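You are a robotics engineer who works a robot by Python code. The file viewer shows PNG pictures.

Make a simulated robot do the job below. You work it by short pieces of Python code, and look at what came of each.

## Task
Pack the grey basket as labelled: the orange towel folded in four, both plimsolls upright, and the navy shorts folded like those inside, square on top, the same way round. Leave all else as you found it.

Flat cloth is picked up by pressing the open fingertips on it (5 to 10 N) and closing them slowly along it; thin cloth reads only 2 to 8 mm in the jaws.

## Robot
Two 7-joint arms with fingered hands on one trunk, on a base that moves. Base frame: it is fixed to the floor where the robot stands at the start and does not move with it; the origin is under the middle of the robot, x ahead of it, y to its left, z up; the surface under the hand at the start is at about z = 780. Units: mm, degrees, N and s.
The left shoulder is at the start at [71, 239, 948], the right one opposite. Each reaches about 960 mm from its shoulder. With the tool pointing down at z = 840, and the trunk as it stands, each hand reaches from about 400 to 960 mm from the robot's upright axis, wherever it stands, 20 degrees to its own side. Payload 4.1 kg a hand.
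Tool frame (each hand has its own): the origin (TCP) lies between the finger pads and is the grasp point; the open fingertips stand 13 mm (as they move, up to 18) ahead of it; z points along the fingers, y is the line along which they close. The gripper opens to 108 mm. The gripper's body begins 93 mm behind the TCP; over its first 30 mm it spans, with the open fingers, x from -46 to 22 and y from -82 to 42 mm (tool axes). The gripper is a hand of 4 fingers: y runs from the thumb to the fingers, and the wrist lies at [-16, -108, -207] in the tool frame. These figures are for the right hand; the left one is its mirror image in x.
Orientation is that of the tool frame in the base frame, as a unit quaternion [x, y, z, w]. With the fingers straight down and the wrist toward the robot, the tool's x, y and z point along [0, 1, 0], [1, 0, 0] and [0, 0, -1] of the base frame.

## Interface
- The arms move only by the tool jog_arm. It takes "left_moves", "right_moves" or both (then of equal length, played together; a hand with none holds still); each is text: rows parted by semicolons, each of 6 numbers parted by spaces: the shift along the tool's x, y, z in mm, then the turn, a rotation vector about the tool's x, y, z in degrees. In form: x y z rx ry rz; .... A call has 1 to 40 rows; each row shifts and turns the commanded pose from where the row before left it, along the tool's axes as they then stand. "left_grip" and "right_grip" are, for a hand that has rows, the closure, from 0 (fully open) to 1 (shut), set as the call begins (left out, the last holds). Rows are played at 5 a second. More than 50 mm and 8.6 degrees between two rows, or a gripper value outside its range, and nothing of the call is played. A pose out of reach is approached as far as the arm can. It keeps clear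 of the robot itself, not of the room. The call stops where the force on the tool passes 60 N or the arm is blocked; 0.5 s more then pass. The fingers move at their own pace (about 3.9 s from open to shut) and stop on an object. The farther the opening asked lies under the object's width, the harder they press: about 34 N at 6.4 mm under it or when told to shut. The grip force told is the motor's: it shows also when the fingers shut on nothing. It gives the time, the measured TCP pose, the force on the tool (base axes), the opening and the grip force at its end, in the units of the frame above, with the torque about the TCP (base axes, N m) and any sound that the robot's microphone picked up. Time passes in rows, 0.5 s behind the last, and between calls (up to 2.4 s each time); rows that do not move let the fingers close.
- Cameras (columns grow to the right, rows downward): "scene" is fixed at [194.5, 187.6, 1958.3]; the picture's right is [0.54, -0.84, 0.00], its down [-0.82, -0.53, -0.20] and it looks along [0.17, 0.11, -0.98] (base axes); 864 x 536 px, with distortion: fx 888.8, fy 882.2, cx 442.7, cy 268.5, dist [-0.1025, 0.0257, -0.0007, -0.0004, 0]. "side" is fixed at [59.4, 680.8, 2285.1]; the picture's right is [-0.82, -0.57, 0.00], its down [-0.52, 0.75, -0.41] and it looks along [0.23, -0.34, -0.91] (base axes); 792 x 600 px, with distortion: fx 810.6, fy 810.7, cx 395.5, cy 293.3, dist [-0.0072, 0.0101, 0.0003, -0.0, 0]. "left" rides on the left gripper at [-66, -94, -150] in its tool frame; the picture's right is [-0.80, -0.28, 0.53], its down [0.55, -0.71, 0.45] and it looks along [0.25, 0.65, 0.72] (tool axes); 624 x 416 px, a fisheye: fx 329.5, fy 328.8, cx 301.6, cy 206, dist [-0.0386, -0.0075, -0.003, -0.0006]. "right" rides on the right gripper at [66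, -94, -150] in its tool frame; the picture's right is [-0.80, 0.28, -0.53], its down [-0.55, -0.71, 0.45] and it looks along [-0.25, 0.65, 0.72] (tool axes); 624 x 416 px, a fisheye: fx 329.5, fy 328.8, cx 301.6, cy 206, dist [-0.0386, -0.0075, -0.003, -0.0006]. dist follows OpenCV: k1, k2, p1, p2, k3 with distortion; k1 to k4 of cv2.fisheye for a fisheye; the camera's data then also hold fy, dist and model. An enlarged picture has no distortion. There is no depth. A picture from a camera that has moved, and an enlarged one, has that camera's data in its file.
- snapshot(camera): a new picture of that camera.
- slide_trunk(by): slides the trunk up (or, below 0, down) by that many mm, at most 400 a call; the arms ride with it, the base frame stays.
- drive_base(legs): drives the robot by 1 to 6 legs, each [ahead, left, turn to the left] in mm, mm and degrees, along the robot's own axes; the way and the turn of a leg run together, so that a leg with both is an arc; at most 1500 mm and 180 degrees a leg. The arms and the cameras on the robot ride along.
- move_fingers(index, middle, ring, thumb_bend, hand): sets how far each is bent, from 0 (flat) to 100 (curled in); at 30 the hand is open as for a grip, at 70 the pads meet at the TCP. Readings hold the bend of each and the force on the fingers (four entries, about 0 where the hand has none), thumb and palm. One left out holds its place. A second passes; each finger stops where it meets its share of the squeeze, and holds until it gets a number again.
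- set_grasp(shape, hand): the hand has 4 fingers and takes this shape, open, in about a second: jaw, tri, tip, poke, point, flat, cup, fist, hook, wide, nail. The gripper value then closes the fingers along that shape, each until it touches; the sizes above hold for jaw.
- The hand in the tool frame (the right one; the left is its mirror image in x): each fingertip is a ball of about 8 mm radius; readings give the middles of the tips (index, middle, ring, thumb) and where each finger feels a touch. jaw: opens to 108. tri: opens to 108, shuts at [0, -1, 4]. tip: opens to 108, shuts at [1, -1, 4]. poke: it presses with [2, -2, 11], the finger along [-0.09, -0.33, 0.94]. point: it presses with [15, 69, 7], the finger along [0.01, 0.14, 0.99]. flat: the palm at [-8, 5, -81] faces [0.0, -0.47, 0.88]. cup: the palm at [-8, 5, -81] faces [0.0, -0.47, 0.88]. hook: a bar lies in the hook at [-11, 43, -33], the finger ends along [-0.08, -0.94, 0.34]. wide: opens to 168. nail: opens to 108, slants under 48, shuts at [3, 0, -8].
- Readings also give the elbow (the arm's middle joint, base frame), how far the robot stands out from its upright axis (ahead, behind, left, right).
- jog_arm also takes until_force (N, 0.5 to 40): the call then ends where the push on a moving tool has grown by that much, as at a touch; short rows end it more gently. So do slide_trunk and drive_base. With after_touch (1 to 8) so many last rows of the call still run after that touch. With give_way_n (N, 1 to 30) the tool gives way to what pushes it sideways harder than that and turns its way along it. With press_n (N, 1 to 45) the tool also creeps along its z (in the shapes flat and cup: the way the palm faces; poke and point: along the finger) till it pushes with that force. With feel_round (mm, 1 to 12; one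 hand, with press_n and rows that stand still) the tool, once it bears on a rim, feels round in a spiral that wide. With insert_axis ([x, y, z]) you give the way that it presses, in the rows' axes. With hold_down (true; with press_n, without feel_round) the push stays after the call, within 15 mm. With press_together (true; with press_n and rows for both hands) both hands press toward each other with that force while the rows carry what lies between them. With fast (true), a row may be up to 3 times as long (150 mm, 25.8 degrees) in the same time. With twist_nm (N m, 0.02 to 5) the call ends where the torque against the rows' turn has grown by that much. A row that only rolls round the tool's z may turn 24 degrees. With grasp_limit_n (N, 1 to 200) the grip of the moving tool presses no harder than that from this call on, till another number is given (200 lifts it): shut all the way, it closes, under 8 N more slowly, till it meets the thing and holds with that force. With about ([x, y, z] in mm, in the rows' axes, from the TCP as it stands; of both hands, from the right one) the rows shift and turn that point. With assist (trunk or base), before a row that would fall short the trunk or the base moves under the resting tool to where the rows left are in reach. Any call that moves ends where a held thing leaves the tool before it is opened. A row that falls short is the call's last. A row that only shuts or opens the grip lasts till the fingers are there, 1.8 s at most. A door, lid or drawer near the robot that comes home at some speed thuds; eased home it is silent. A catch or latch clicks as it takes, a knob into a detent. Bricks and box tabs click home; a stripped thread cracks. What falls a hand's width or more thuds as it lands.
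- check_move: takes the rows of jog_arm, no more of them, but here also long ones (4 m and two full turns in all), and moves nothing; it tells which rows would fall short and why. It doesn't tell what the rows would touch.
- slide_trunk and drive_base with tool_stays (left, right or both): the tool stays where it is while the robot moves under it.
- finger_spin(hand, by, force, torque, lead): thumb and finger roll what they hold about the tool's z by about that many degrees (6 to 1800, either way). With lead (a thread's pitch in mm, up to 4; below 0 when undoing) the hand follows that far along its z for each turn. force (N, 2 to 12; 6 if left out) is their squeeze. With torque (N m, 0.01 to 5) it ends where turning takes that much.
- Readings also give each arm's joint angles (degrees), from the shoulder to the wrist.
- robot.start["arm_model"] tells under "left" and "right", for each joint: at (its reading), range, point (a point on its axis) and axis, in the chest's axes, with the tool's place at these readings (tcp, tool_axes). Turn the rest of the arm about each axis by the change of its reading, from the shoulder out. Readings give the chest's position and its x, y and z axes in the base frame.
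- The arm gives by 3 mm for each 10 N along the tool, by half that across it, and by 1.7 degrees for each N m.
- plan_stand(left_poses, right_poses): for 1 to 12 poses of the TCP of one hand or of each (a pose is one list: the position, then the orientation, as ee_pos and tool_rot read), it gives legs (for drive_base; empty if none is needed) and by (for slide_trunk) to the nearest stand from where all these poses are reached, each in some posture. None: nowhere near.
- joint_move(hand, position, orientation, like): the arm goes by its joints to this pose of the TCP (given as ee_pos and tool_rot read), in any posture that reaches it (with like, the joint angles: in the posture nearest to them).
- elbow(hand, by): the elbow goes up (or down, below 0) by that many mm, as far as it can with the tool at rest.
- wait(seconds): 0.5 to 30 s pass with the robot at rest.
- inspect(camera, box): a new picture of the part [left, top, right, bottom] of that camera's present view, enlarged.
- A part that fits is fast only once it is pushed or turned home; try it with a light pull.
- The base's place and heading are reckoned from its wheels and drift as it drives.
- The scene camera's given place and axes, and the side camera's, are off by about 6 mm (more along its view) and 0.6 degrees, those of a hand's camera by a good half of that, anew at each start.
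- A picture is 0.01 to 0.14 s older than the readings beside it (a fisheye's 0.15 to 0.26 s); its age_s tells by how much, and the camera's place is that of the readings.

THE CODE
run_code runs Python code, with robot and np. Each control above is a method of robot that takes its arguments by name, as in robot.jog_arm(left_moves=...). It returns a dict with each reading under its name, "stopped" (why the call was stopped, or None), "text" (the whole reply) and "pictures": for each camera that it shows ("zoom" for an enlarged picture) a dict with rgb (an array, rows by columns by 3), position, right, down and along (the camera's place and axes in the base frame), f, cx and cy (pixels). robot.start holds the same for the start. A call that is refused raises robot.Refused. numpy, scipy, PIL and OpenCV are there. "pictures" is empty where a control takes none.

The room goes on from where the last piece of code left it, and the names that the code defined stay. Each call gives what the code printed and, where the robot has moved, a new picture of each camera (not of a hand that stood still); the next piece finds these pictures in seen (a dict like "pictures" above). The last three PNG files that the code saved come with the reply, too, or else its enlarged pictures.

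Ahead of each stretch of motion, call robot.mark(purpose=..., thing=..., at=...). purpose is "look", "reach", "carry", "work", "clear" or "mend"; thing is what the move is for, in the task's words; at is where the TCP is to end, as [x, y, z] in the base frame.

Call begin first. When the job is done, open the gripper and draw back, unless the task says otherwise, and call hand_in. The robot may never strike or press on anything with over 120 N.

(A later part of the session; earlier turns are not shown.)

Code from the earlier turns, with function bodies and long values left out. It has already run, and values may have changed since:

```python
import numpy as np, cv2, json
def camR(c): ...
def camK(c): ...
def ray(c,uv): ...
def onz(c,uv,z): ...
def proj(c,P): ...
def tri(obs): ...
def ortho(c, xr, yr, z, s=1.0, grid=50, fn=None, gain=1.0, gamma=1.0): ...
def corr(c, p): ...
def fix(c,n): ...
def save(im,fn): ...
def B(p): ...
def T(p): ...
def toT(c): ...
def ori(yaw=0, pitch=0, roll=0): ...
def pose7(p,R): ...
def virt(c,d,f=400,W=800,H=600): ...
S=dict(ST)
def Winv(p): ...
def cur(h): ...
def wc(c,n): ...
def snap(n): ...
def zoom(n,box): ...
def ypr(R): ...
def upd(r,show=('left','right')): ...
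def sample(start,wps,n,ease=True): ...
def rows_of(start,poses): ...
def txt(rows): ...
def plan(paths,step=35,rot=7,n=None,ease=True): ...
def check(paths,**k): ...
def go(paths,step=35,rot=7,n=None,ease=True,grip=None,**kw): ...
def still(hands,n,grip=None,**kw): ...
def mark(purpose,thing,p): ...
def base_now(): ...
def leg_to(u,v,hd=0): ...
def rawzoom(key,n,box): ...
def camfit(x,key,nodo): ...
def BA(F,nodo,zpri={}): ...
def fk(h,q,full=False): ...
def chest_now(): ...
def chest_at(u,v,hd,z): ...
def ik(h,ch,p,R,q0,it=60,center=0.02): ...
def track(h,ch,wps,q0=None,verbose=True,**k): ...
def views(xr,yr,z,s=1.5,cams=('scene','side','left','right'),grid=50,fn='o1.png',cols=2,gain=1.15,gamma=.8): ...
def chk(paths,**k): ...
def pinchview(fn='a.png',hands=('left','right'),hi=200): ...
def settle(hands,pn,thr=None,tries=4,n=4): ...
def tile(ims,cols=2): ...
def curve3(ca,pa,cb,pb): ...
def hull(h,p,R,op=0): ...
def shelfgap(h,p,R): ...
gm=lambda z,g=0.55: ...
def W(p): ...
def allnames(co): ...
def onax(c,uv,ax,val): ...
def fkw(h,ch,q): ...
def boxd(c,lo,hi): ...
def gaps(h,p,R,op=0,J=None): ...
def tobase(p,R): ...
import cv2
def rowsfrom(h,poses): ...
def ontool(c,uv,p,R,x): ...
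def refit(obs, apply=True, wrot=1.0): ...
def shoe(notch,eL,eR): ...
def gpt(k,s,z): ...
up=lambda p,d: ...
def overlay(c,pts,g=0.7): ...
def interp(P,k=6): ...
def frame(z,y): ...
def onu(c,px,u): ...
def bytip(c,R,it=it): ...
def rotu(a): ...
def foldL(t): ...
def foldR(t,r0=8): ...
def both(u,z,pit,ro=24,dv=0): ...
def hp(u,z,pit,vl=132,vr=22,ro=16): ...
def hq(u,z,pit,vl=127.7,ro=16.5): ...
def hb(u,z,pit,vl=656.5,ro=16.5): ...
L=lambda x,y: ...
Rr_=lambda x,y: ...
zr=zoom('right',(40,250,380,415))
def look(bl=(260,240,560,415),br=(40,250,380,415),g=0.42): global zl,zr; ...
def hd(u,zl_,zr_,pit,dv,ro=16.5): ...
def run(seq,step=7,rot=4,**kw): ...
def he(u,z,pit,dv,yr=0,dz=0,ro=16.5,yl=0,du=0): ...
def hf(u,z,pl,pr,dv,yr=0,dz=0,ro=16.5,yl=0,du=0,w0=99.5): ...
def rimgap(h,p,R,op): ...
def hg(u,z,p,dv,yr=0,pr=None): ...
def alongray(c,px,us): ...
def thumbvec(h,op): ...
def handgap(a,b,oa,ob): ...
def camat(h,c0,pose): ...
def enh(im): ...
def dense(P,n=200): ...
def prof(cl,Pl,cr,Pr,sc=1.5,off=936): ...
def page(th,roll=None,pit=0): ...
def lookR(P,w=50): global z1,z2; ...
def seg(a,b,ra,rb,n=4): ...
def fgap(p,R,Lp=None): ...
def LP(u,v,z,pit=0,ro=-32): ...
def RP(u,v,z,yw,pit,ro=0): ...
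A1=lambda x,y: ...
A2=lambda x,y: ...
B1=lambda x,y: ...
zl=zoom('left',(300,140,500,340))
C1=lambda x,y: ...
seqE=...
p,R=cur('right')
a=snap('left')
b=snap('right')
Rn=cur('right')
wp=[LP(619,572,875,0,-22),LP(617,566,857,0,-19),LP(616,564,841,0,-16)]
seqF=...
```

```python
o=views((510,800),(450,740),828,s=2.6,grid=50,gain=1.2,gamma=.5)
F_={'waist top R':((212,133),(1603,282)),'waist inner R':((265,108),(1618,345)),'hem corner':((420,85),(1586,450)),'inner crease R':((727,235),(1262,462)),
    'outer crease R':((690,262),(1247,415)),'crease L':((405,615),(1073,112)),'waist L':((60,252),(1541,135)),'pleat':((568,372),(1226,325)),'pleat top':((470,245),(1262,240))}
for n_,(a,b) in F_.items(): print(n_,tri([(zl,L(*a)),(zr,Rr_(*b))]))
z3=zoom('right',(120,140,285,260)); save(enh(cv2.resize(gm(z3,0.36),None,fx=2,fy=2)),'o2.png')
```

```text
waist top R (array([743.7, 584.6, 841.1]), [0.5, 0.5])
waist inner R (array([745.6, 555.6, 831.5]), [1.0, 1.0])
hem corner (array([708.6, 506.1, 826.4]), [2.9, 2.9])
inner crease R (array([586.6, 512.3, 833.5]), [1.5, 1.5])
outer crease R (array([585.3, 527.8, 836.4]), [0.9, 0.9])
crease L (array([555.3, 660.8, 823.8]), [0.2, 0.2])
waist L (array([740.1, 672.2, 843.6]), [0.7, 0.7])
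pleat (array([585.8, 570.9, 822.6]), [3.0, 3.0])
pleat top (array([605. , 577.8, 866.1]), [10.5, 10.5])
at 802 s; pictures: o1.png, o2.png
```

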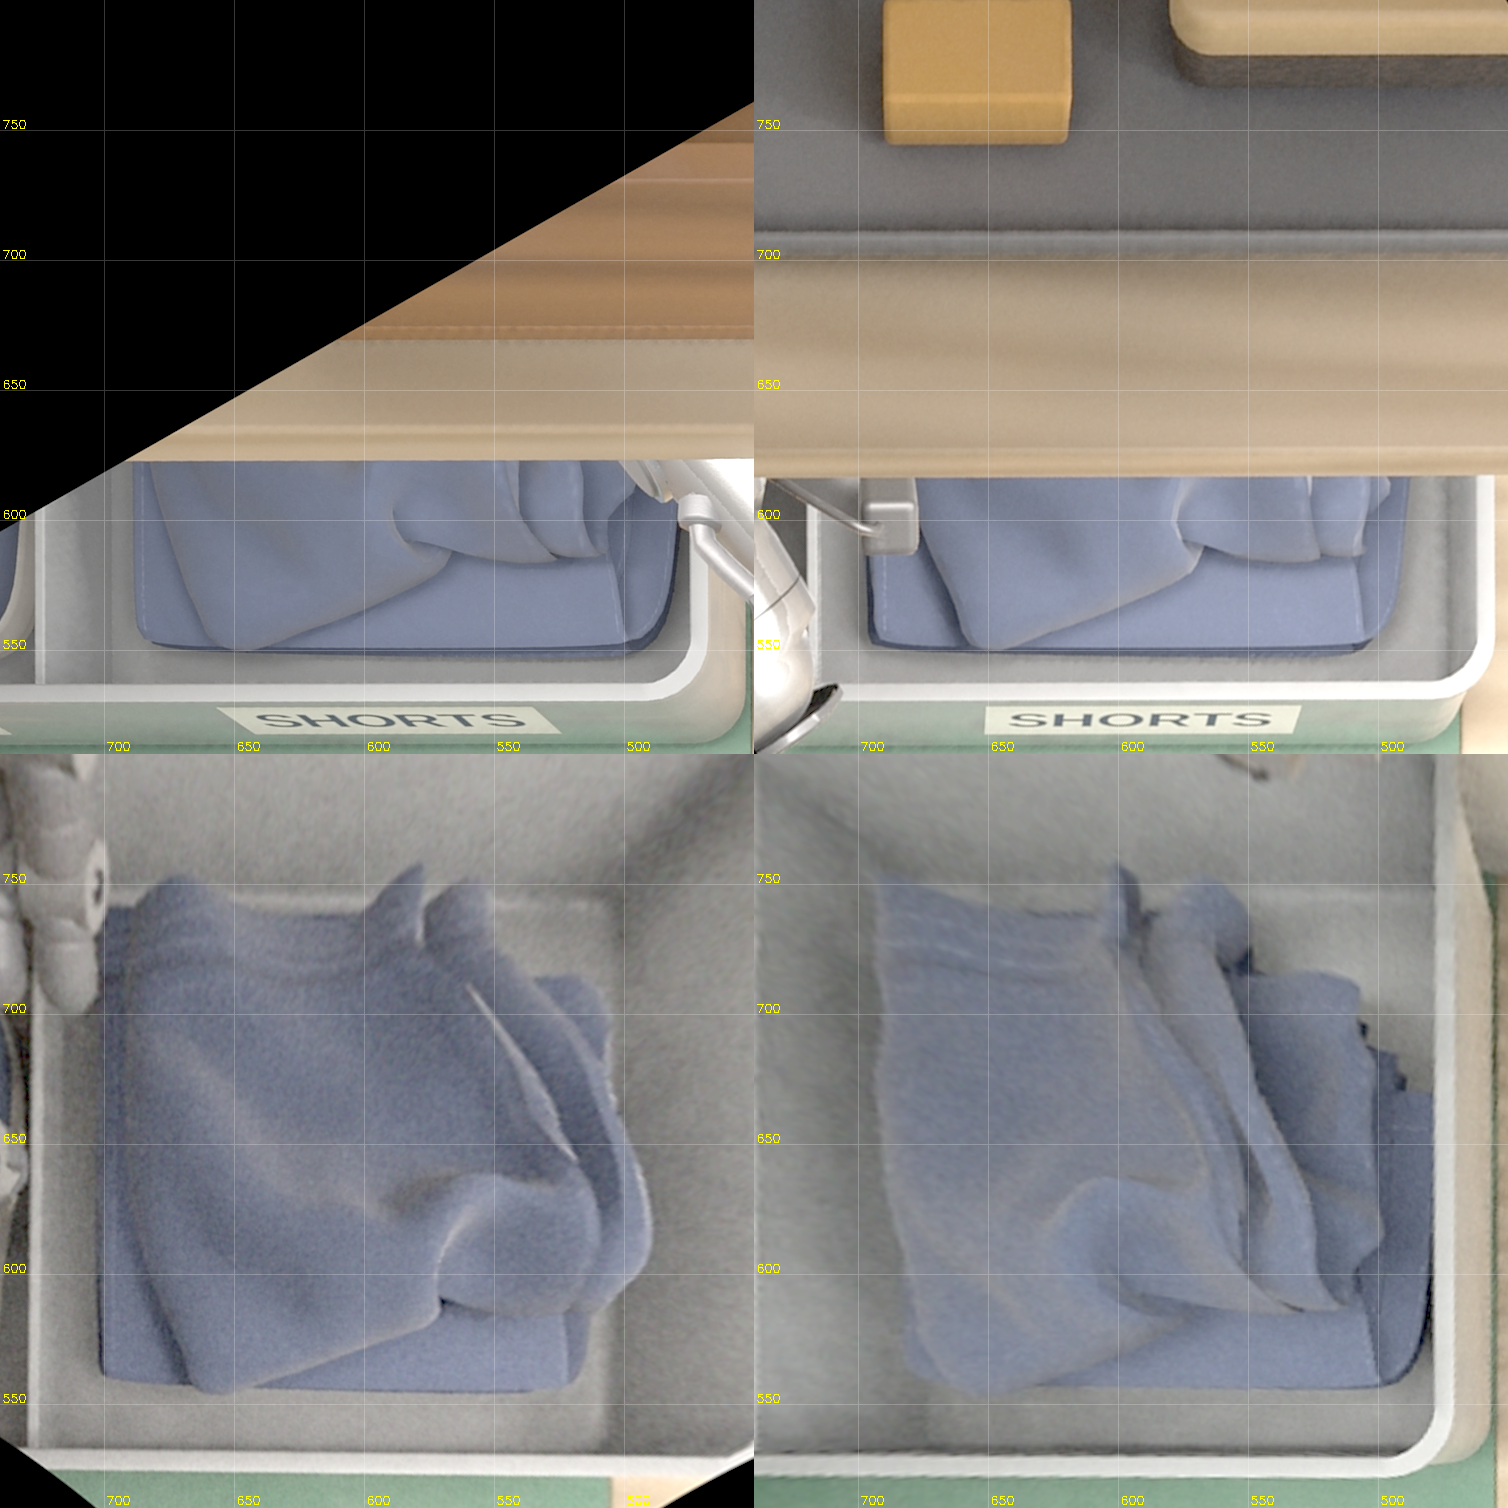

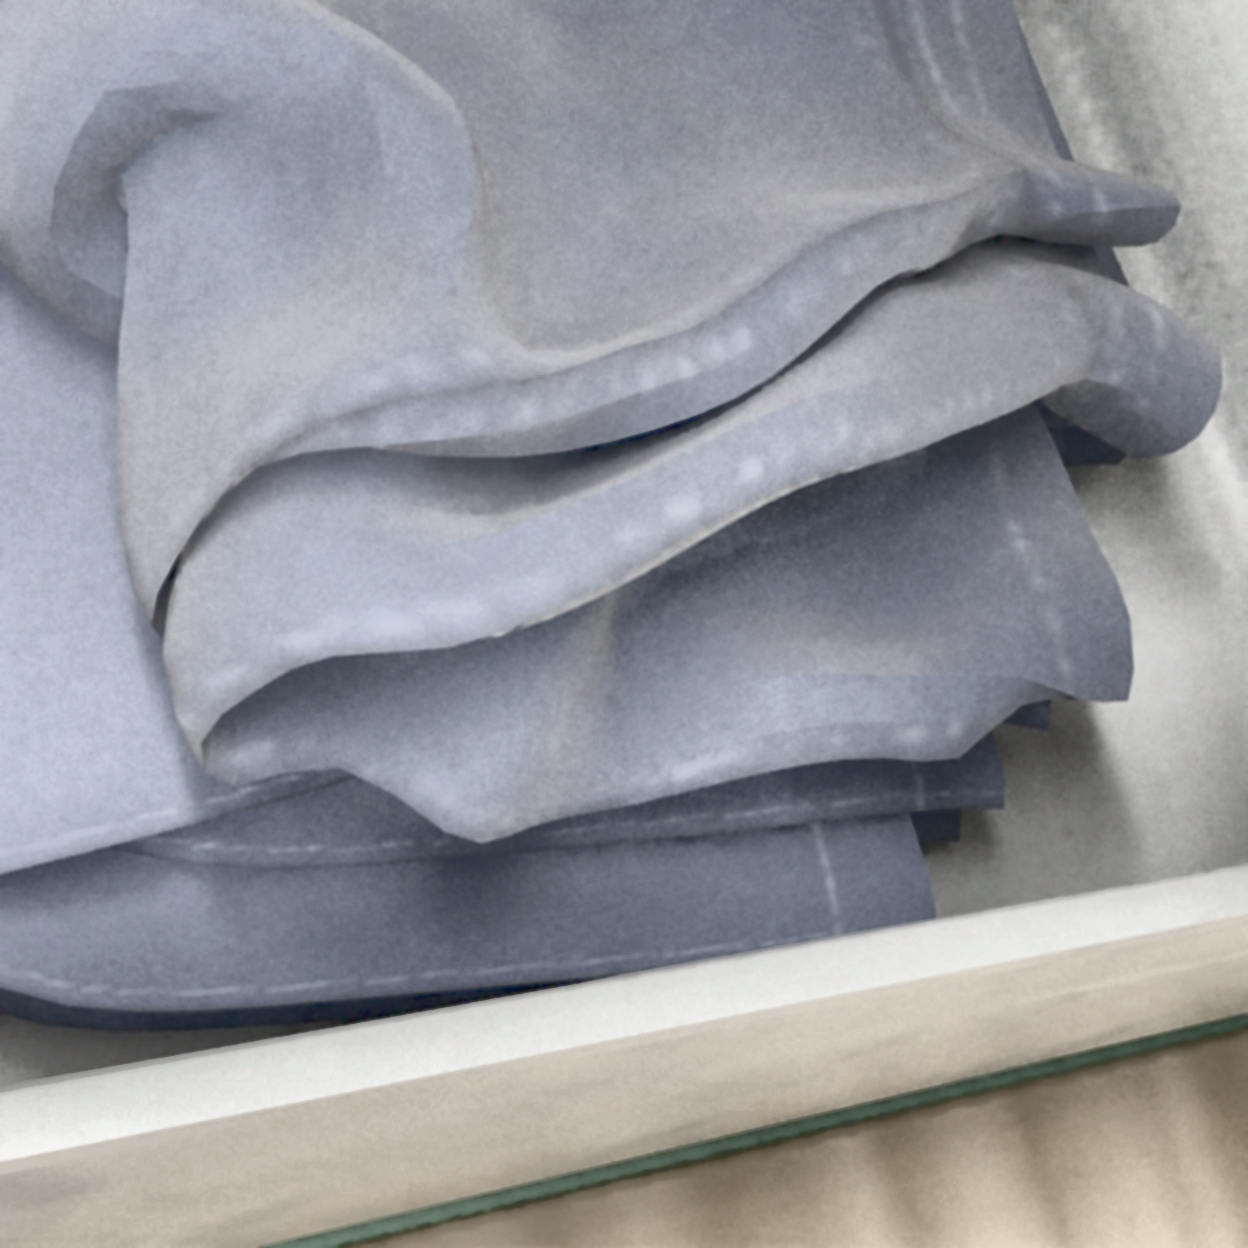

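```python
tc=np.array((-1,-10.5,3.))
def LT(u,v,z,yw,pit=0,ro=-7): return bytip((u,v,z),ori(yw,pit,ro),tc)
seqG=[(LT(590,685,892,-20),RP(670,505,915,60,-10)),(LT(567,655,862,-30),RP(607,543,872,74,-24)),(LT(565,653,846,-30),RP(598,545,851,75,-25)),(LT(565,653,842,-30),RP(584,545,834,75,-25))]
print([(fgap(*r_,l),rimgap('left',*l,4)) for l,r_ in seqG])
print(rimgap('left',*LT(565,653,833,-30),4),rimgap('left',*LT(568,690,833,-50),4))
mark('mend','navy shorts (pleat in the crease)',seqG[-1][0][0])
PP={'left':[s[0] for s in seqG],'right':[s[1] for s in seqG]}; chk(PP,step=14,rot=5)
```

```text
[({'front': 110, 'right': 57, 'corner': 106, 'low': 925, 'left': 132}, {'front': (60, 2), 'right': (196, 0), 'div': (39, 1), 'far': (126, 4)}), ({'front': 50, 'right': 48, 'corner': 55, 'low': 896, 'left': 66}, {'front': (29, 2), 'right': (152, 3), 'div': (38, 1), 'far': (145, 4)}), ({'front': 34, 'right': 34, 'corner': 38, 'low': 876, 'left': 63}, {'front': (21, 7), 'right': (145, 3), 'div': (37, 1), 'far': (147, 4)}), ({'front': 12, 'right': 24, 'corner': 22, 'low': 859, 'left': 69}, {'front': (18, 7), 'right': (144, 3), 'div': (37, 1), 'far': (147, 4)})]
{'front': (10, 7), 'right': (143, 3), 'div': (34, 7), 'far': (147, 4)} {'front': (19, 7), 'right': (168, 3), 'div': (12, 1), 'far': (143, 4)}
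16 rows: ['every row is in reach']
at 802 s; pictures: scene, side
```

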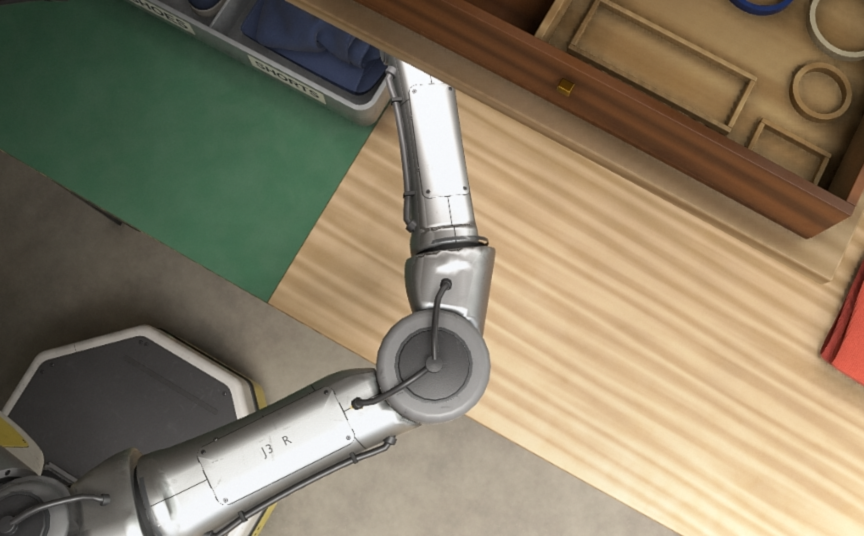

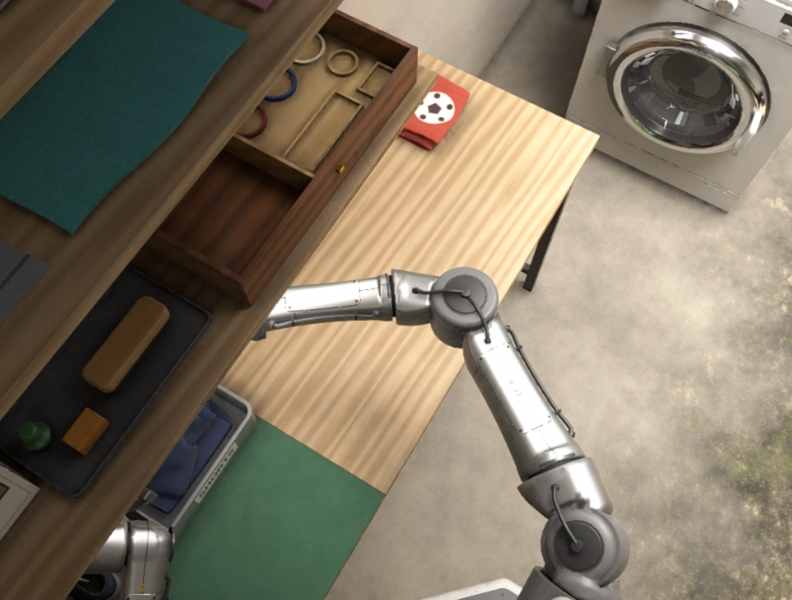

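```python
r=go({'left':[s[0] for s in seqG[:2]],'right':[s[1] for s in seqG[:2]]},step=20,rot=6,grip={'left':0.96})
r=go({'left':[s[0] for s in seqG[2:]],'right':[s[1] for s in seqG[2:]]},step=7,rot=4)
for h in('left','right'):
    p,R=cur(h); print(h,[(p+R@np.array(t)).round(1).tolist() for t in S[h+'_fingertips']],S.get(h+'_touch'))
look(bl=(220,110,560,400),br=(220,10,450,220),g=0.42)
```

```text
t 803.9 stopped: None
  > left joints allow a turn about the tool's z of: [90.0, -120.0]
  > right joints allow a turn about the tool's z of: [130.0, -50.0]
  left [577.4 651.  864.7] ypr [-29.6  -0.   -6.9] F [1.1, 1.6, 2.0] open 4.5 gf 0.0 ff [0.0, 0.1, 0.0, 0.0, 0.1, 0.1] elb [ 288. 1002. 1000.]
  right [565.7 436.2 898.4] ypr [ 73.9 -24.1  -0.5] F [0.7, -2.6, 0.3] open 0.0 gf 0.0 ff [0.0, 0.0, 0.0, 0.1, 0.0, 0.0] elb [ 275.  244. 1157.]
t 806.0 stopped: None
  > left joints allow a turn about the tool's z of: [80.0, -120.0]
  > right joints allow a turn about the tool's z of: [130.0, -70.0]
  left [574.8 647.9 845. ] ypr [-30.5   0.1  -7. ] F [0.7, 3.2, 2.4] open 4.5 gf 0.1 ff [0.0, 0.1, 0.1, 0.0, 0.0, 0.0] elb [ 285. 1001.  988.]
  right [544.5 439.9 864.1] ypr [ 74.7 -24.3   0. ] F [0.8, -1.5, 1.6] open 0.0 gf 0.0 ff [0.1, 0.0, 0.0, 0.1, 0.0, 0.0] elb [ 268.  232. 1144.]
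left [[579.9, 635.1, 842.0], [586.6, 650.2, 838.3], [596.7, 666.6, 841.0], [565.0, 652.6, 842.1]] [None, None, None, [3.7, -25.4, 5.7]]
right [[560.2, 545.9, 845.5], [585.3, 545.6, 836.3], [608.0, 533.0, 844.5], [547.5, 503.0, 869.1]] [None, [-10.5, 114.4, -12.9], None, None]
at 806 s; pictures: scene, right, left, side, o1.png
```

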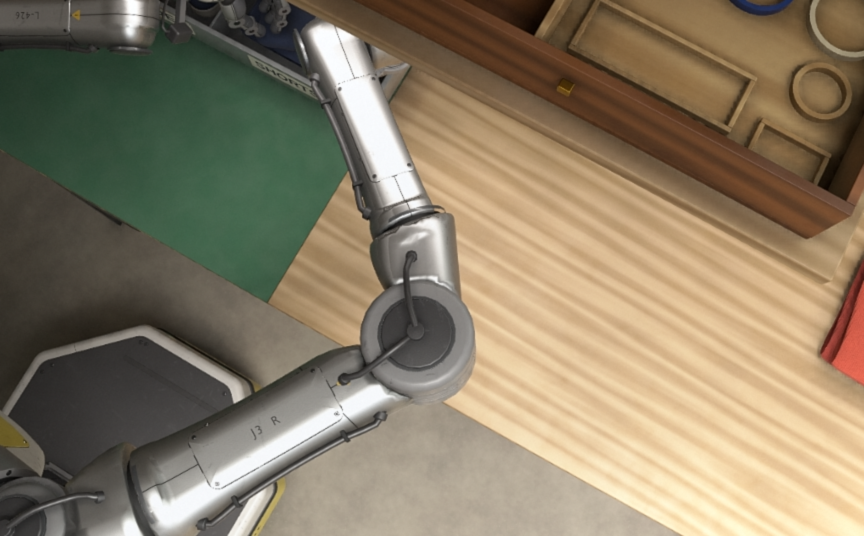

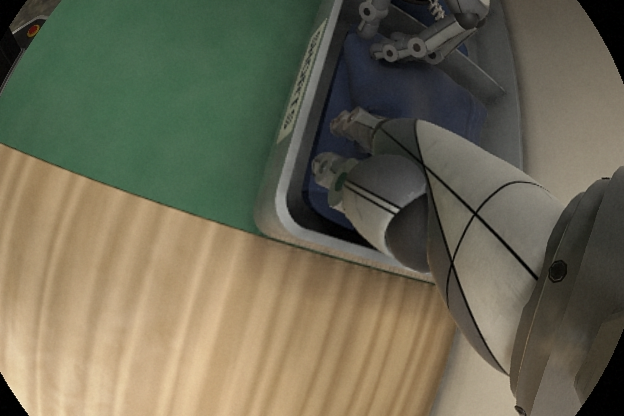

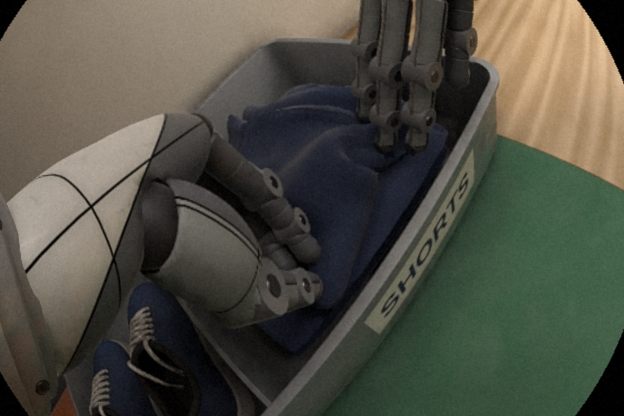

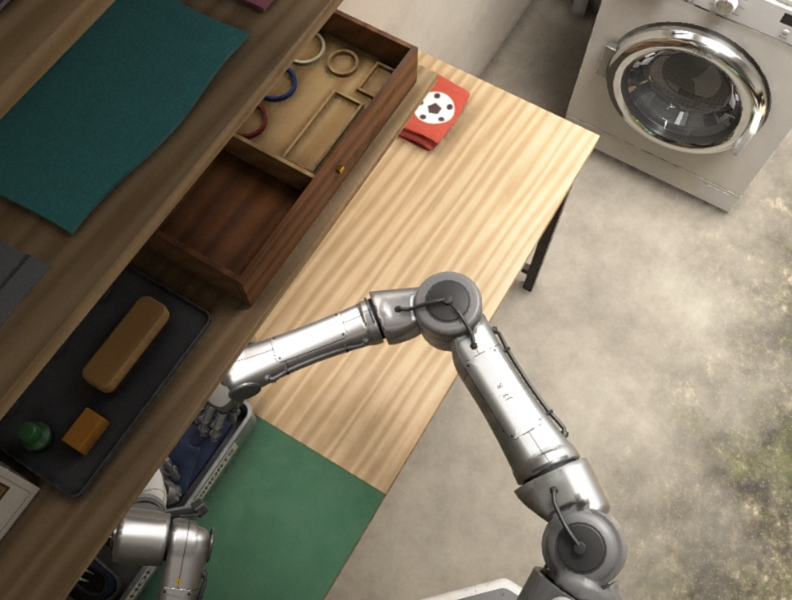

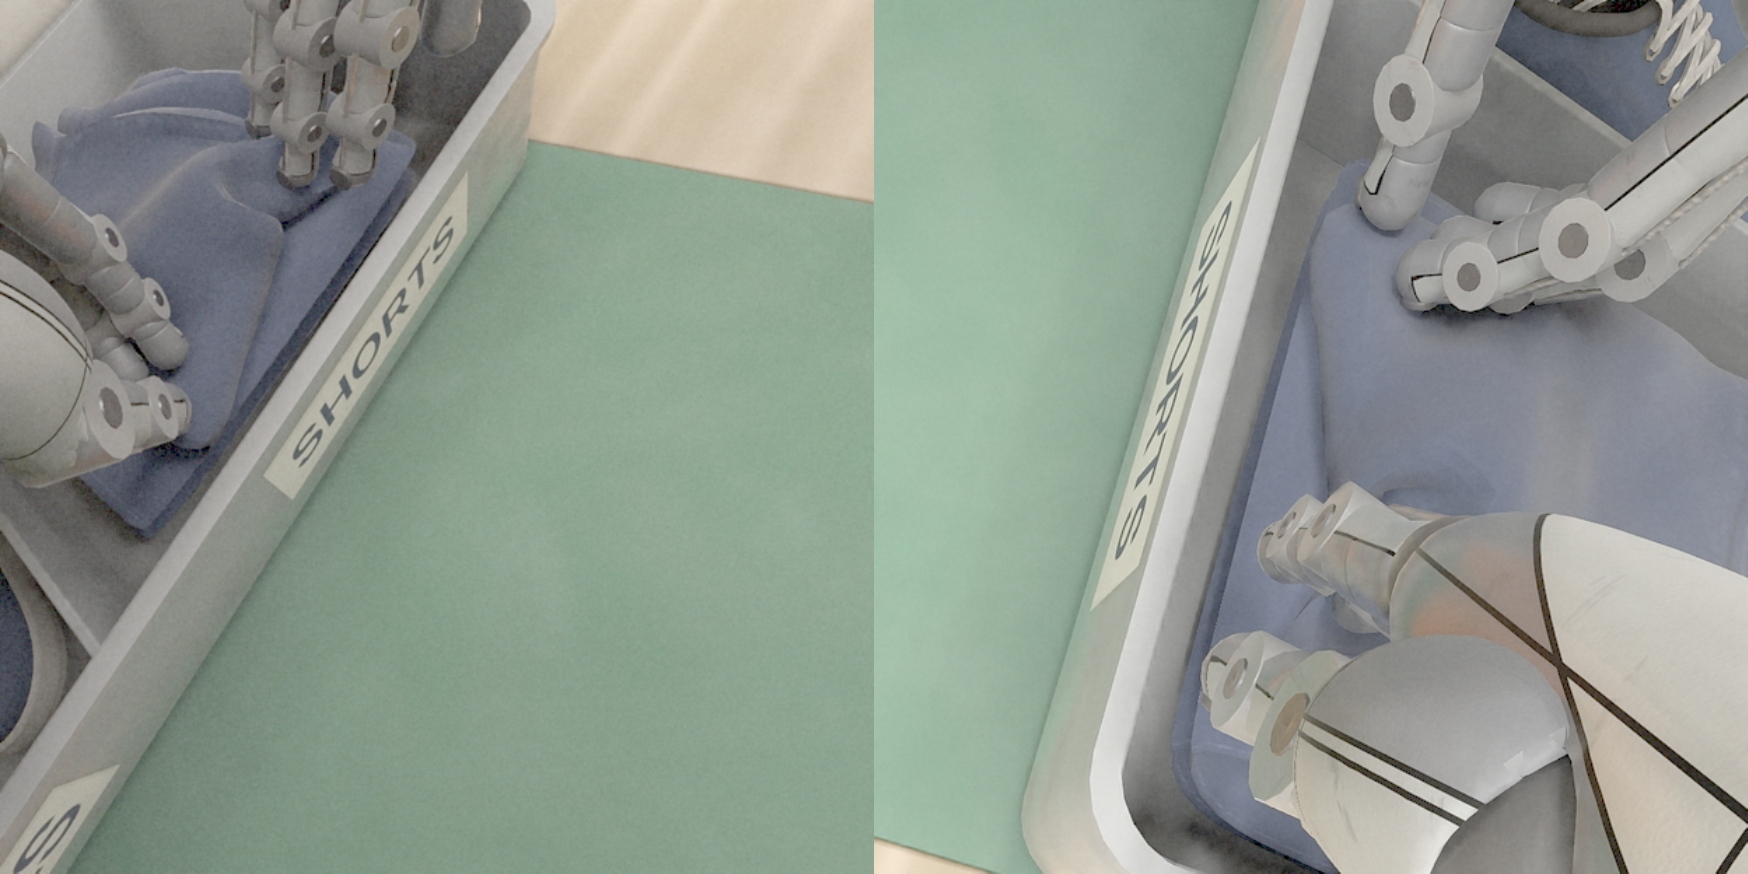

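```python
mark('mend','navy shorts (pleat in the crease)',LT(568,690,835,-50)[0])
r=go({'left':[LT(565,653,835.5,-30)]},n=3)
r=still(['left'],3,press_n=4.5)
z=cur('left')[0][2]-3
r=go({'left':[LT(565.5,665,z,-36),LT(566.5,678,z,-43),LT(568,690,z,-50)]},n=10,press_n=4.5)
look(bl=(220,110,560,400),br=(220,0,450,200),g=0.42)
```

```text
t 807.1 stopped: None
  > left joints allow a turn about the tool's z of: [80.0, -120.0]
  left [574.9 649.9 839. ] ypr [-30.    0.1  -7. ] F [1.3, 2.1, 2.4] open 4.5 gf 0.0 ff [0.0, 0.0, 0.0, 0.1, 0.0, 0.0] elb [ 283. 1001.  984.]
t 808.2 stopped: None
  > left joints allow a turn about the tool's z of: [80.0, -120.0]
  left [574.3 649.6 837.7] ypr [-30.    0.1  -7. ] F [1.3, 2.5, 2.7] open 3.1 gf 0.1 ff [0.0, 0.0, 0.0, 0.0, 0.0, 0.0] elb [ 282. 1001.  983.]
t 810.7 stopped: None
  > left joints allow a turn about the tool's z of: [60.0, -140.0]
  left [576.  682.1 831.3] ypr [-49.7   0.3  -7. ] F [0.1, 0.6, 1.6] open 4.5 gf 0.0 ff [0.0, 0.0, 0.1, 0.0, 0.0, 0.1] elb [ 283. 1026. 1002.]
at 811 s; pictures: scene, left, side, o1.png
```

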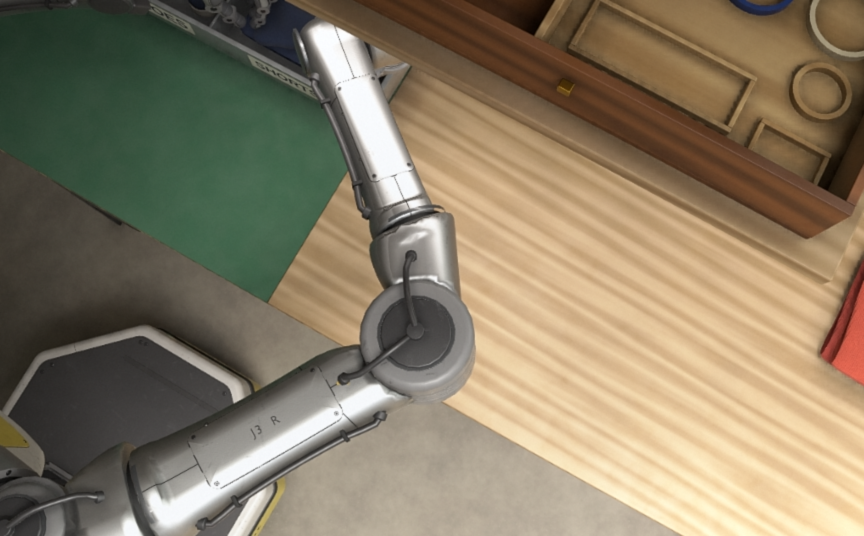

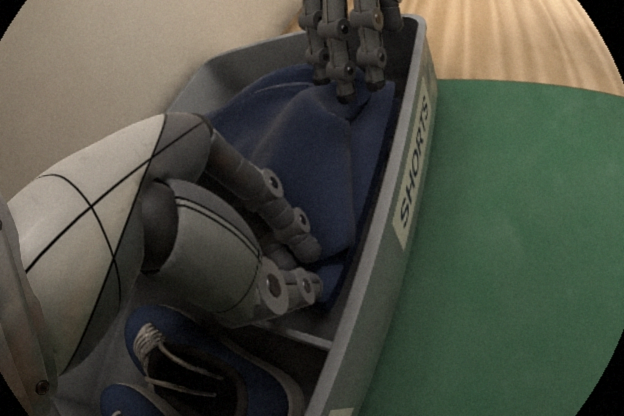

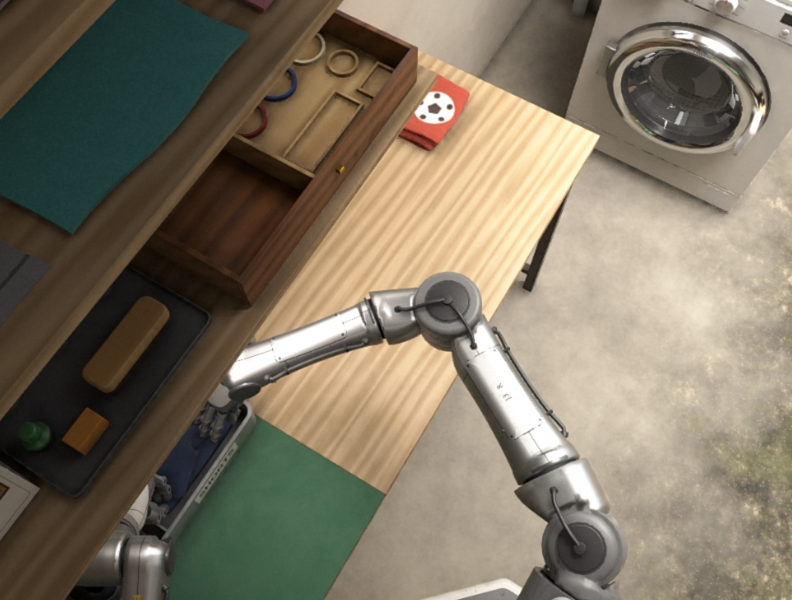

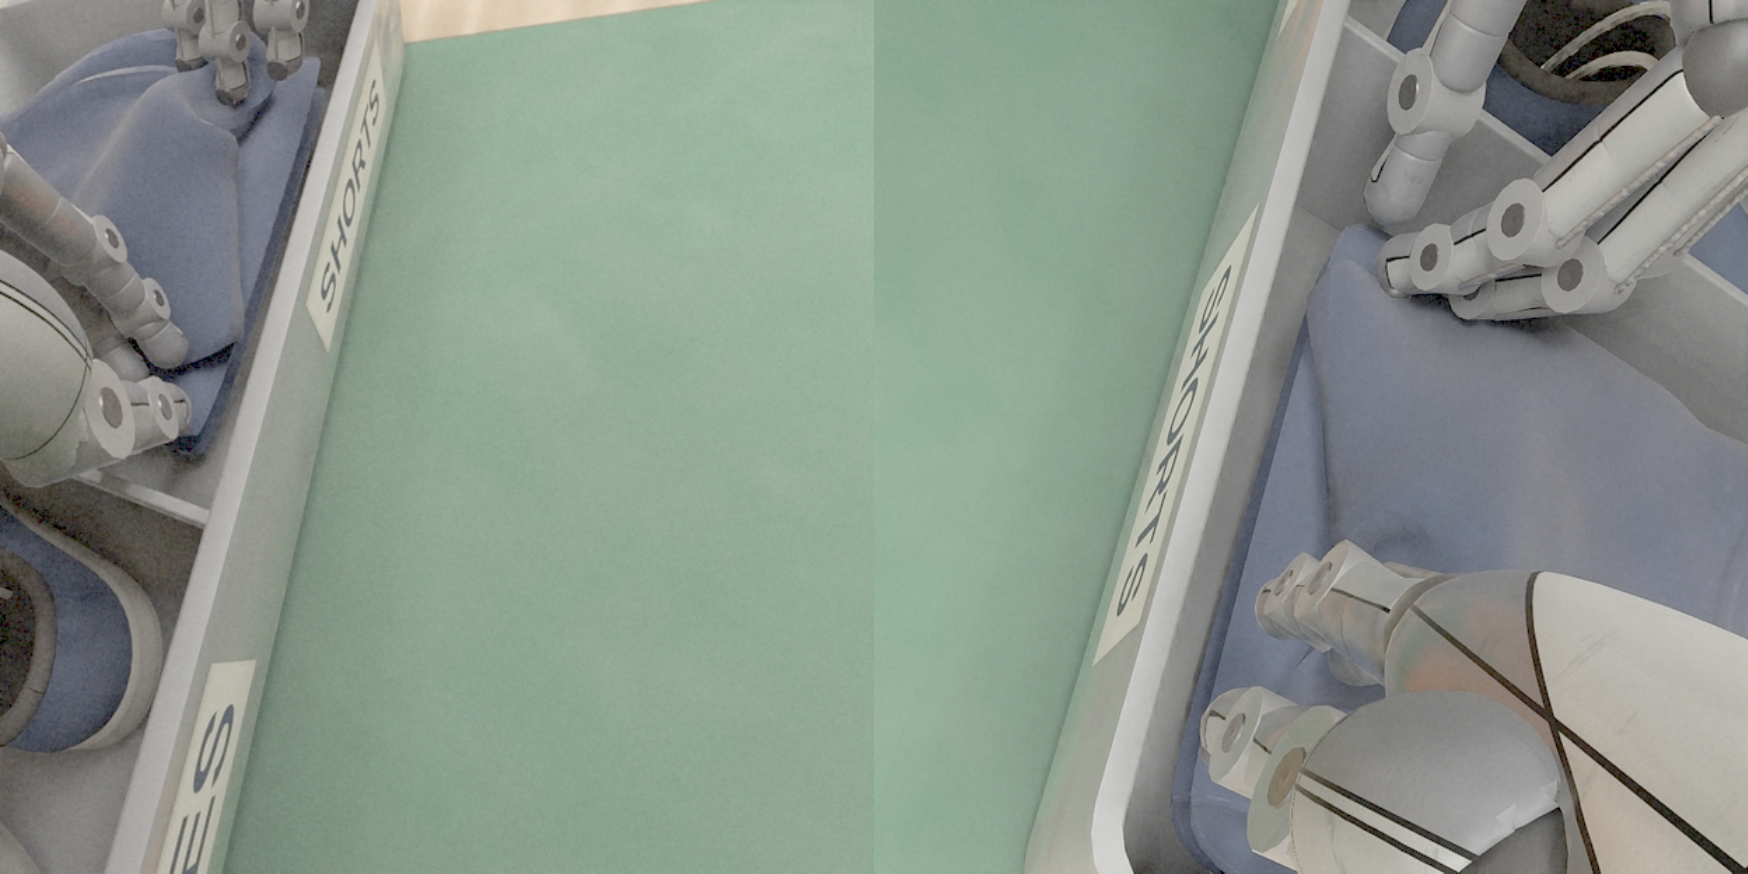

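```python
print(tri([(zl,L(240,342)),(zr,Rr_(1328,262))]))
for px in [(240,342),(200,360),(243,280),(236,145)]: print(onz(zl,L(*px),821).round())
for px in [(1328,262),(1310,310),(1600,350),(1700,415)]: print(onz(zr,Rr_(*px),823).round())
p,R=cur('left'); print([(p+R@np.array(t)).round(1).tolist() for t in S['left_fingertips']],S['left_touch'],S['left_mean force'])
```

```text
(array([552.6, 662.6, 825.5]), [0.1, 0.1])
[555. 661. 821.]
[567. 670. 821.]
[561. 636. 821.]
[585. 568. 821.]
[553. 665. 823.]
[552. 648. 823.]
[651. 691. 823.]
[696. 690. 823.]
[[576.0, 669.0, 828.3], [587.9, 680.4, 824.6], [602.8, 692.4, 827.3], [568.3, 689.7, 828.3]] [None, None, None, [3.7, -25.4, 5.7]] [1.15, 2.33, 2.47]
at 811 s; pictures: none, as the robot has not moved
```

```python
mark('mend','navy shorts (pleat in the crease)',LT(567,649,831,-32)[0])
r=go({'left':[LT(568,688,840,-49),LT(568,668,846,-41),LT(567,650,841,-32),LT(567,649,831,-32)]},step=12,rot=6)
for i in range(3):
    if S['left_force'][2]>6: break
    r=still(['left'],3,press_n=7)
p,R=cur('left'); print([(p+R@np.array(t)).round(1).tolist() for t in S['left_fingertips']],S['left_touch'],S['left_mean force'])
```

```text
t 812.7 stopped: None
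  > left joints allow a turn about the tool's z of: [80.0, -120.0]
  left [576.6 644.6 835.7] ypr [-32.    0.   -7.1] F [0.4, 3.8, 6.6] open 5.0 gf 0.1 ff [0.0, 0.0, 0.0, 0.0, 0.0, 0.1] elb [285. 996. 986.]
[[578.9, 631.9, 833.4], [590.3, 647.5, 830.9], [599.0, 662.7, 831.6], [567.3, 648.9, 832.8]] [None, None, None, [3.7, -25.4, 5.7]] [1.15, 2.33, 2.47]
at 813 s; pictures: scene, left, side
```

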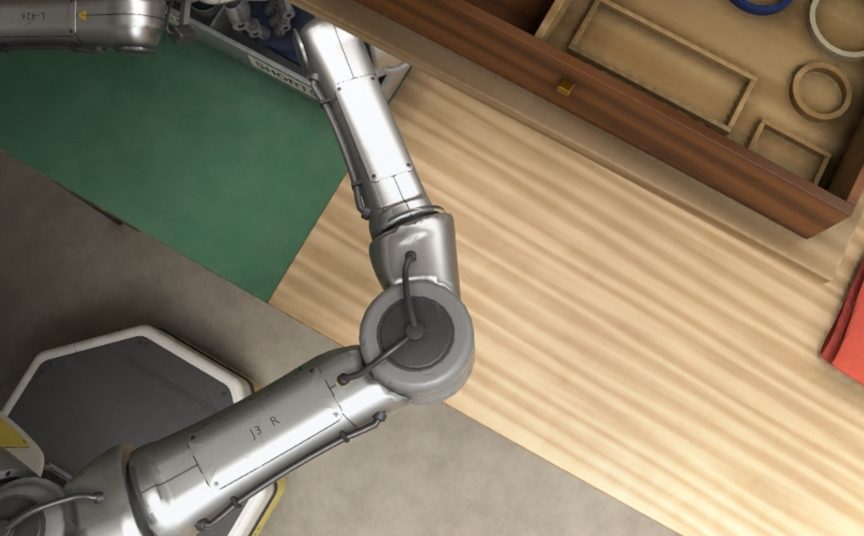

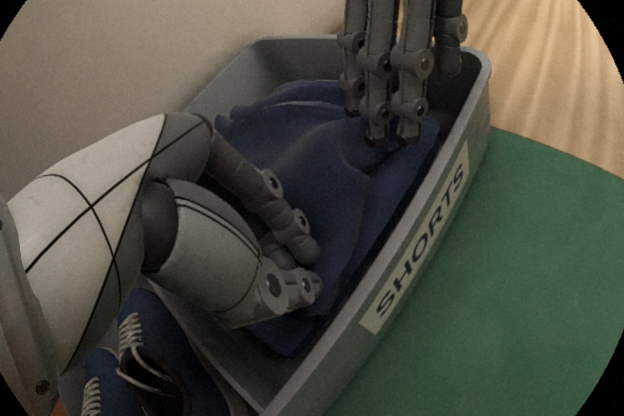

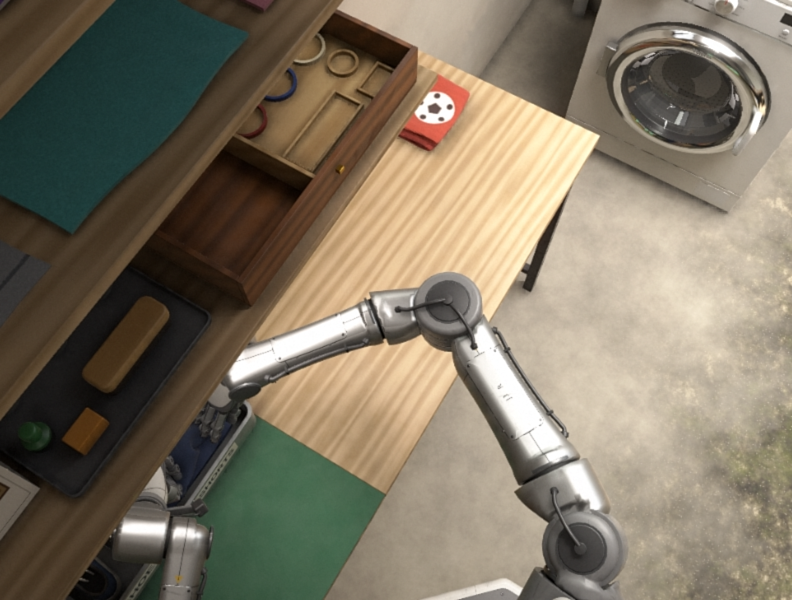

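```python
z=cur('left')[0][2]-3
r=go({'left':[LT(568,668,z,-41)]},n=6)
print(S['left_fingertips'])
look(bl=(220,80,460,400),br=(250,0,450,180),g=0.42)
```

```text
t 814.4 stopped: None
  > left joints allow a turn about the tool's z of: [70.0, -130.0]
  left [576.9 662.8 832.7] ypr [-41.   -0.2  -6.9] F [0.7, 2.2, 2.2] open 4.5 gf 8.7 ff [0.1, 0.1, 0.0, 0.0, 0.1, 0.1] elb [ 285. 1012.  994.]
[[-8.6, 7.2, 4.7], [10.7, 8.1, 2.2], [28.1, 5.4, 0.5], [-2.4, -3.5, 0.8]]
at 814 s; pictures: scene, left, side, o1.png
```

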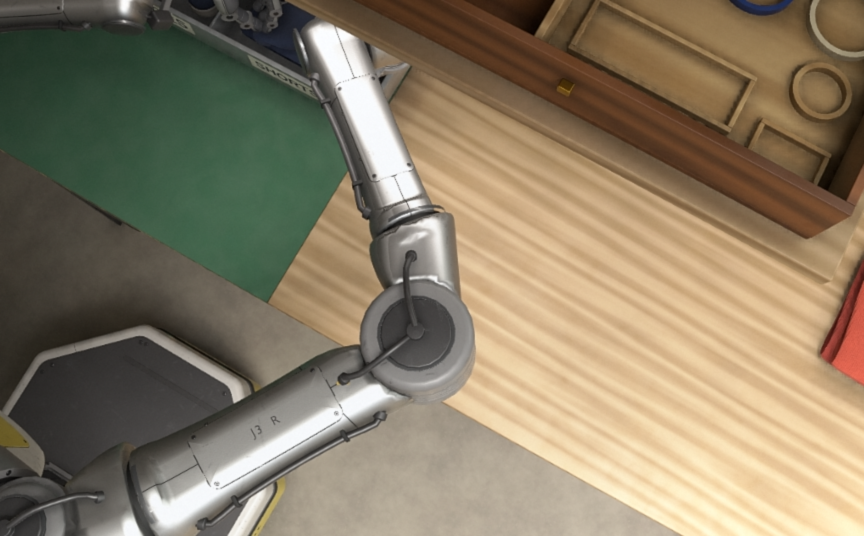

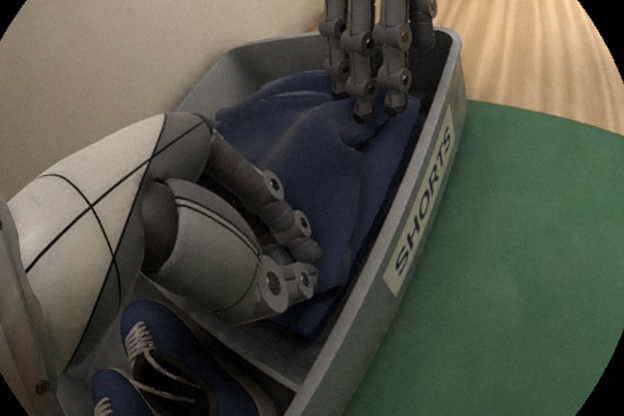

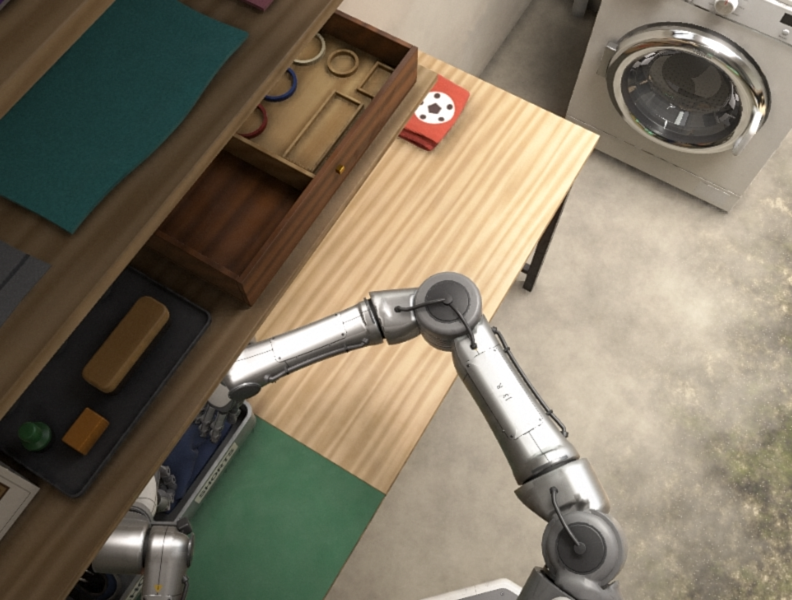

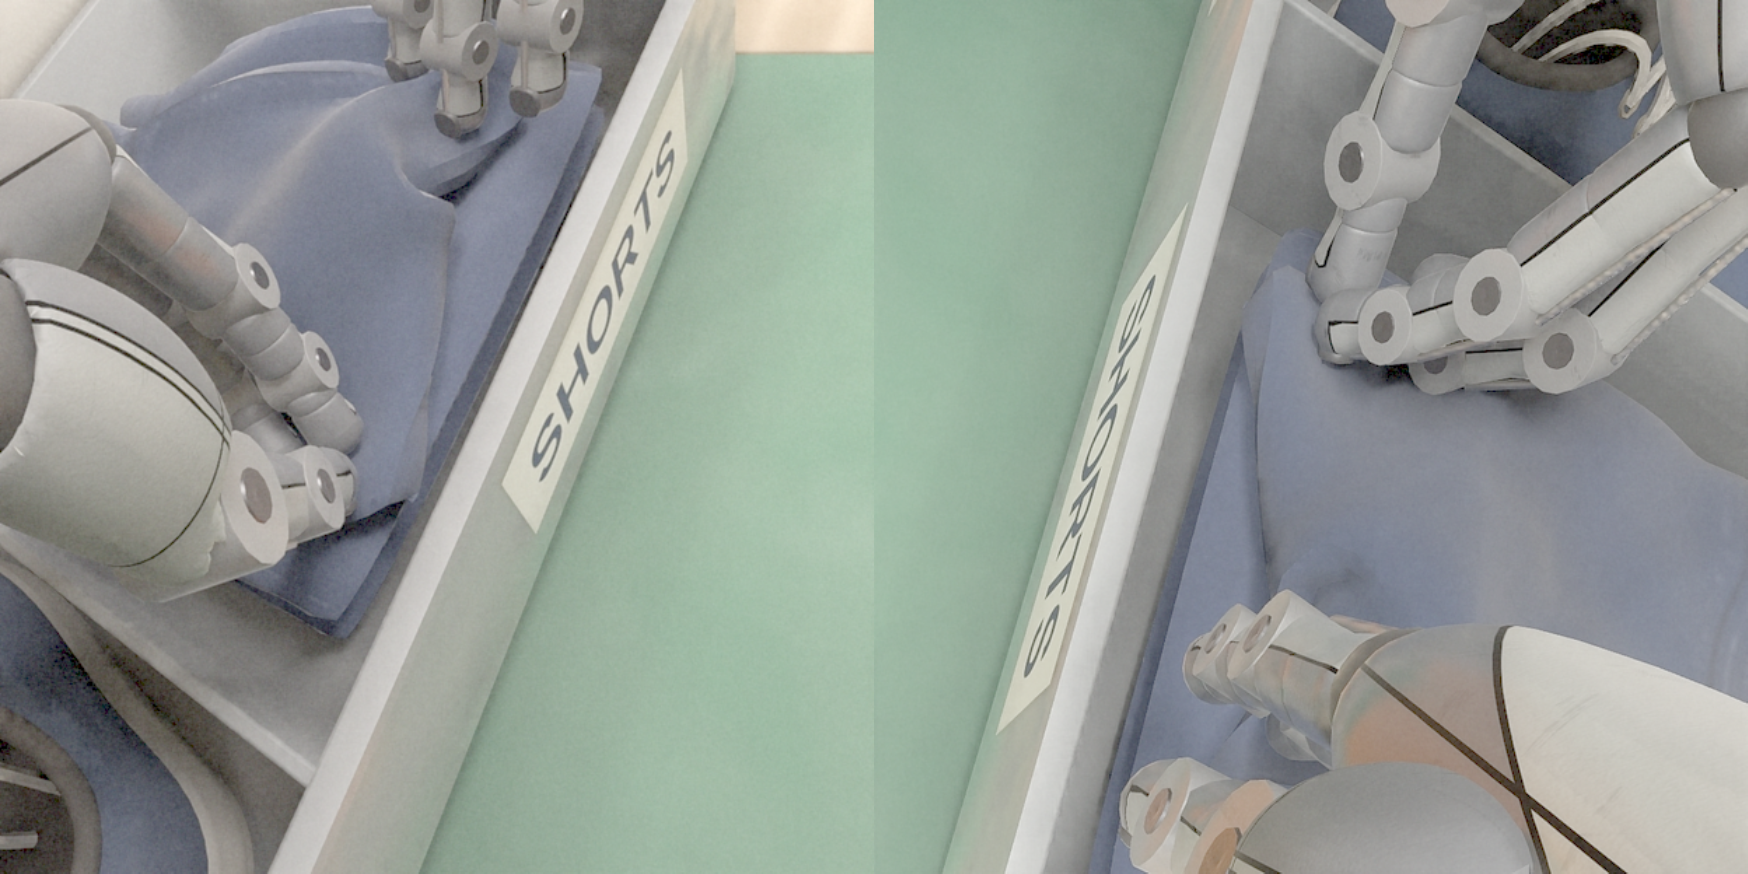

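```python
print(tri([(zl,L(412,498)),(zr,Rr_(1272,265))]))
for px in [(412,498),(345,520),(425,440),(452,205)]: print(onz(zl,L(*px),822).round())
for px in [(1272,265),(1500,372),(1600,395),(1700,460)]: print(onz(zr,Rr_(*px),823).round())
t38=np.array((1.5,-28,2.3))
def LQ(u,v,z,yw,pit,ro=-5): return bytip((u,v,z),ori(yw,pit,ro),t38)
for pit in (8,12):
    ps=LQ(567,688,821,-72,pit); print(pit,rimgap('left',*ps,38),[(ps[0]+ps[1]@np.array(t)).round(1).tolist() for t in [(-9,26.5,5.2),(10.4,26.6,4.7),(27,27.6,1.1)]])
chk({'left':[(cur('left')[0]+np.array((0,0,18)),cur('left')[1]),LQ(567,688,845,-72,10),LQ(567,688,821,-72,10),LQ(572,700,840,-90,0)]},step=12,rot=6)
```

```text
(array([552. , 661.9, 828.2]), [0.5, 0.5])
[554. 661. 822.]
[569. 673. 822.]
[558. 646. 822.]
[583. 573. 822.]
[554. 668. 823.]
[626. 676. 823.]
[660. 688. 823.]
[700. 687. 823.]
8 {'front': (22, 7), 'right': (141, 3), 'div': (4, 7), 'far': (150, 4)} [[573.6, 633.1, 826.6], [592.1, 638.8, 825.5], [608.3, 643.4, 827.7]]
12 {'front': (20, 7), 'right': (145, 3), 'div': (2, 7), 'far': (151, 4)} [[573.4, 633.6, 830.4], [591.9, 639.3, 829.3], [608.1, 644.0, 831.6]]
40 rows: ['every row is in reach']
at 814 s; pictures: scene, side
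```

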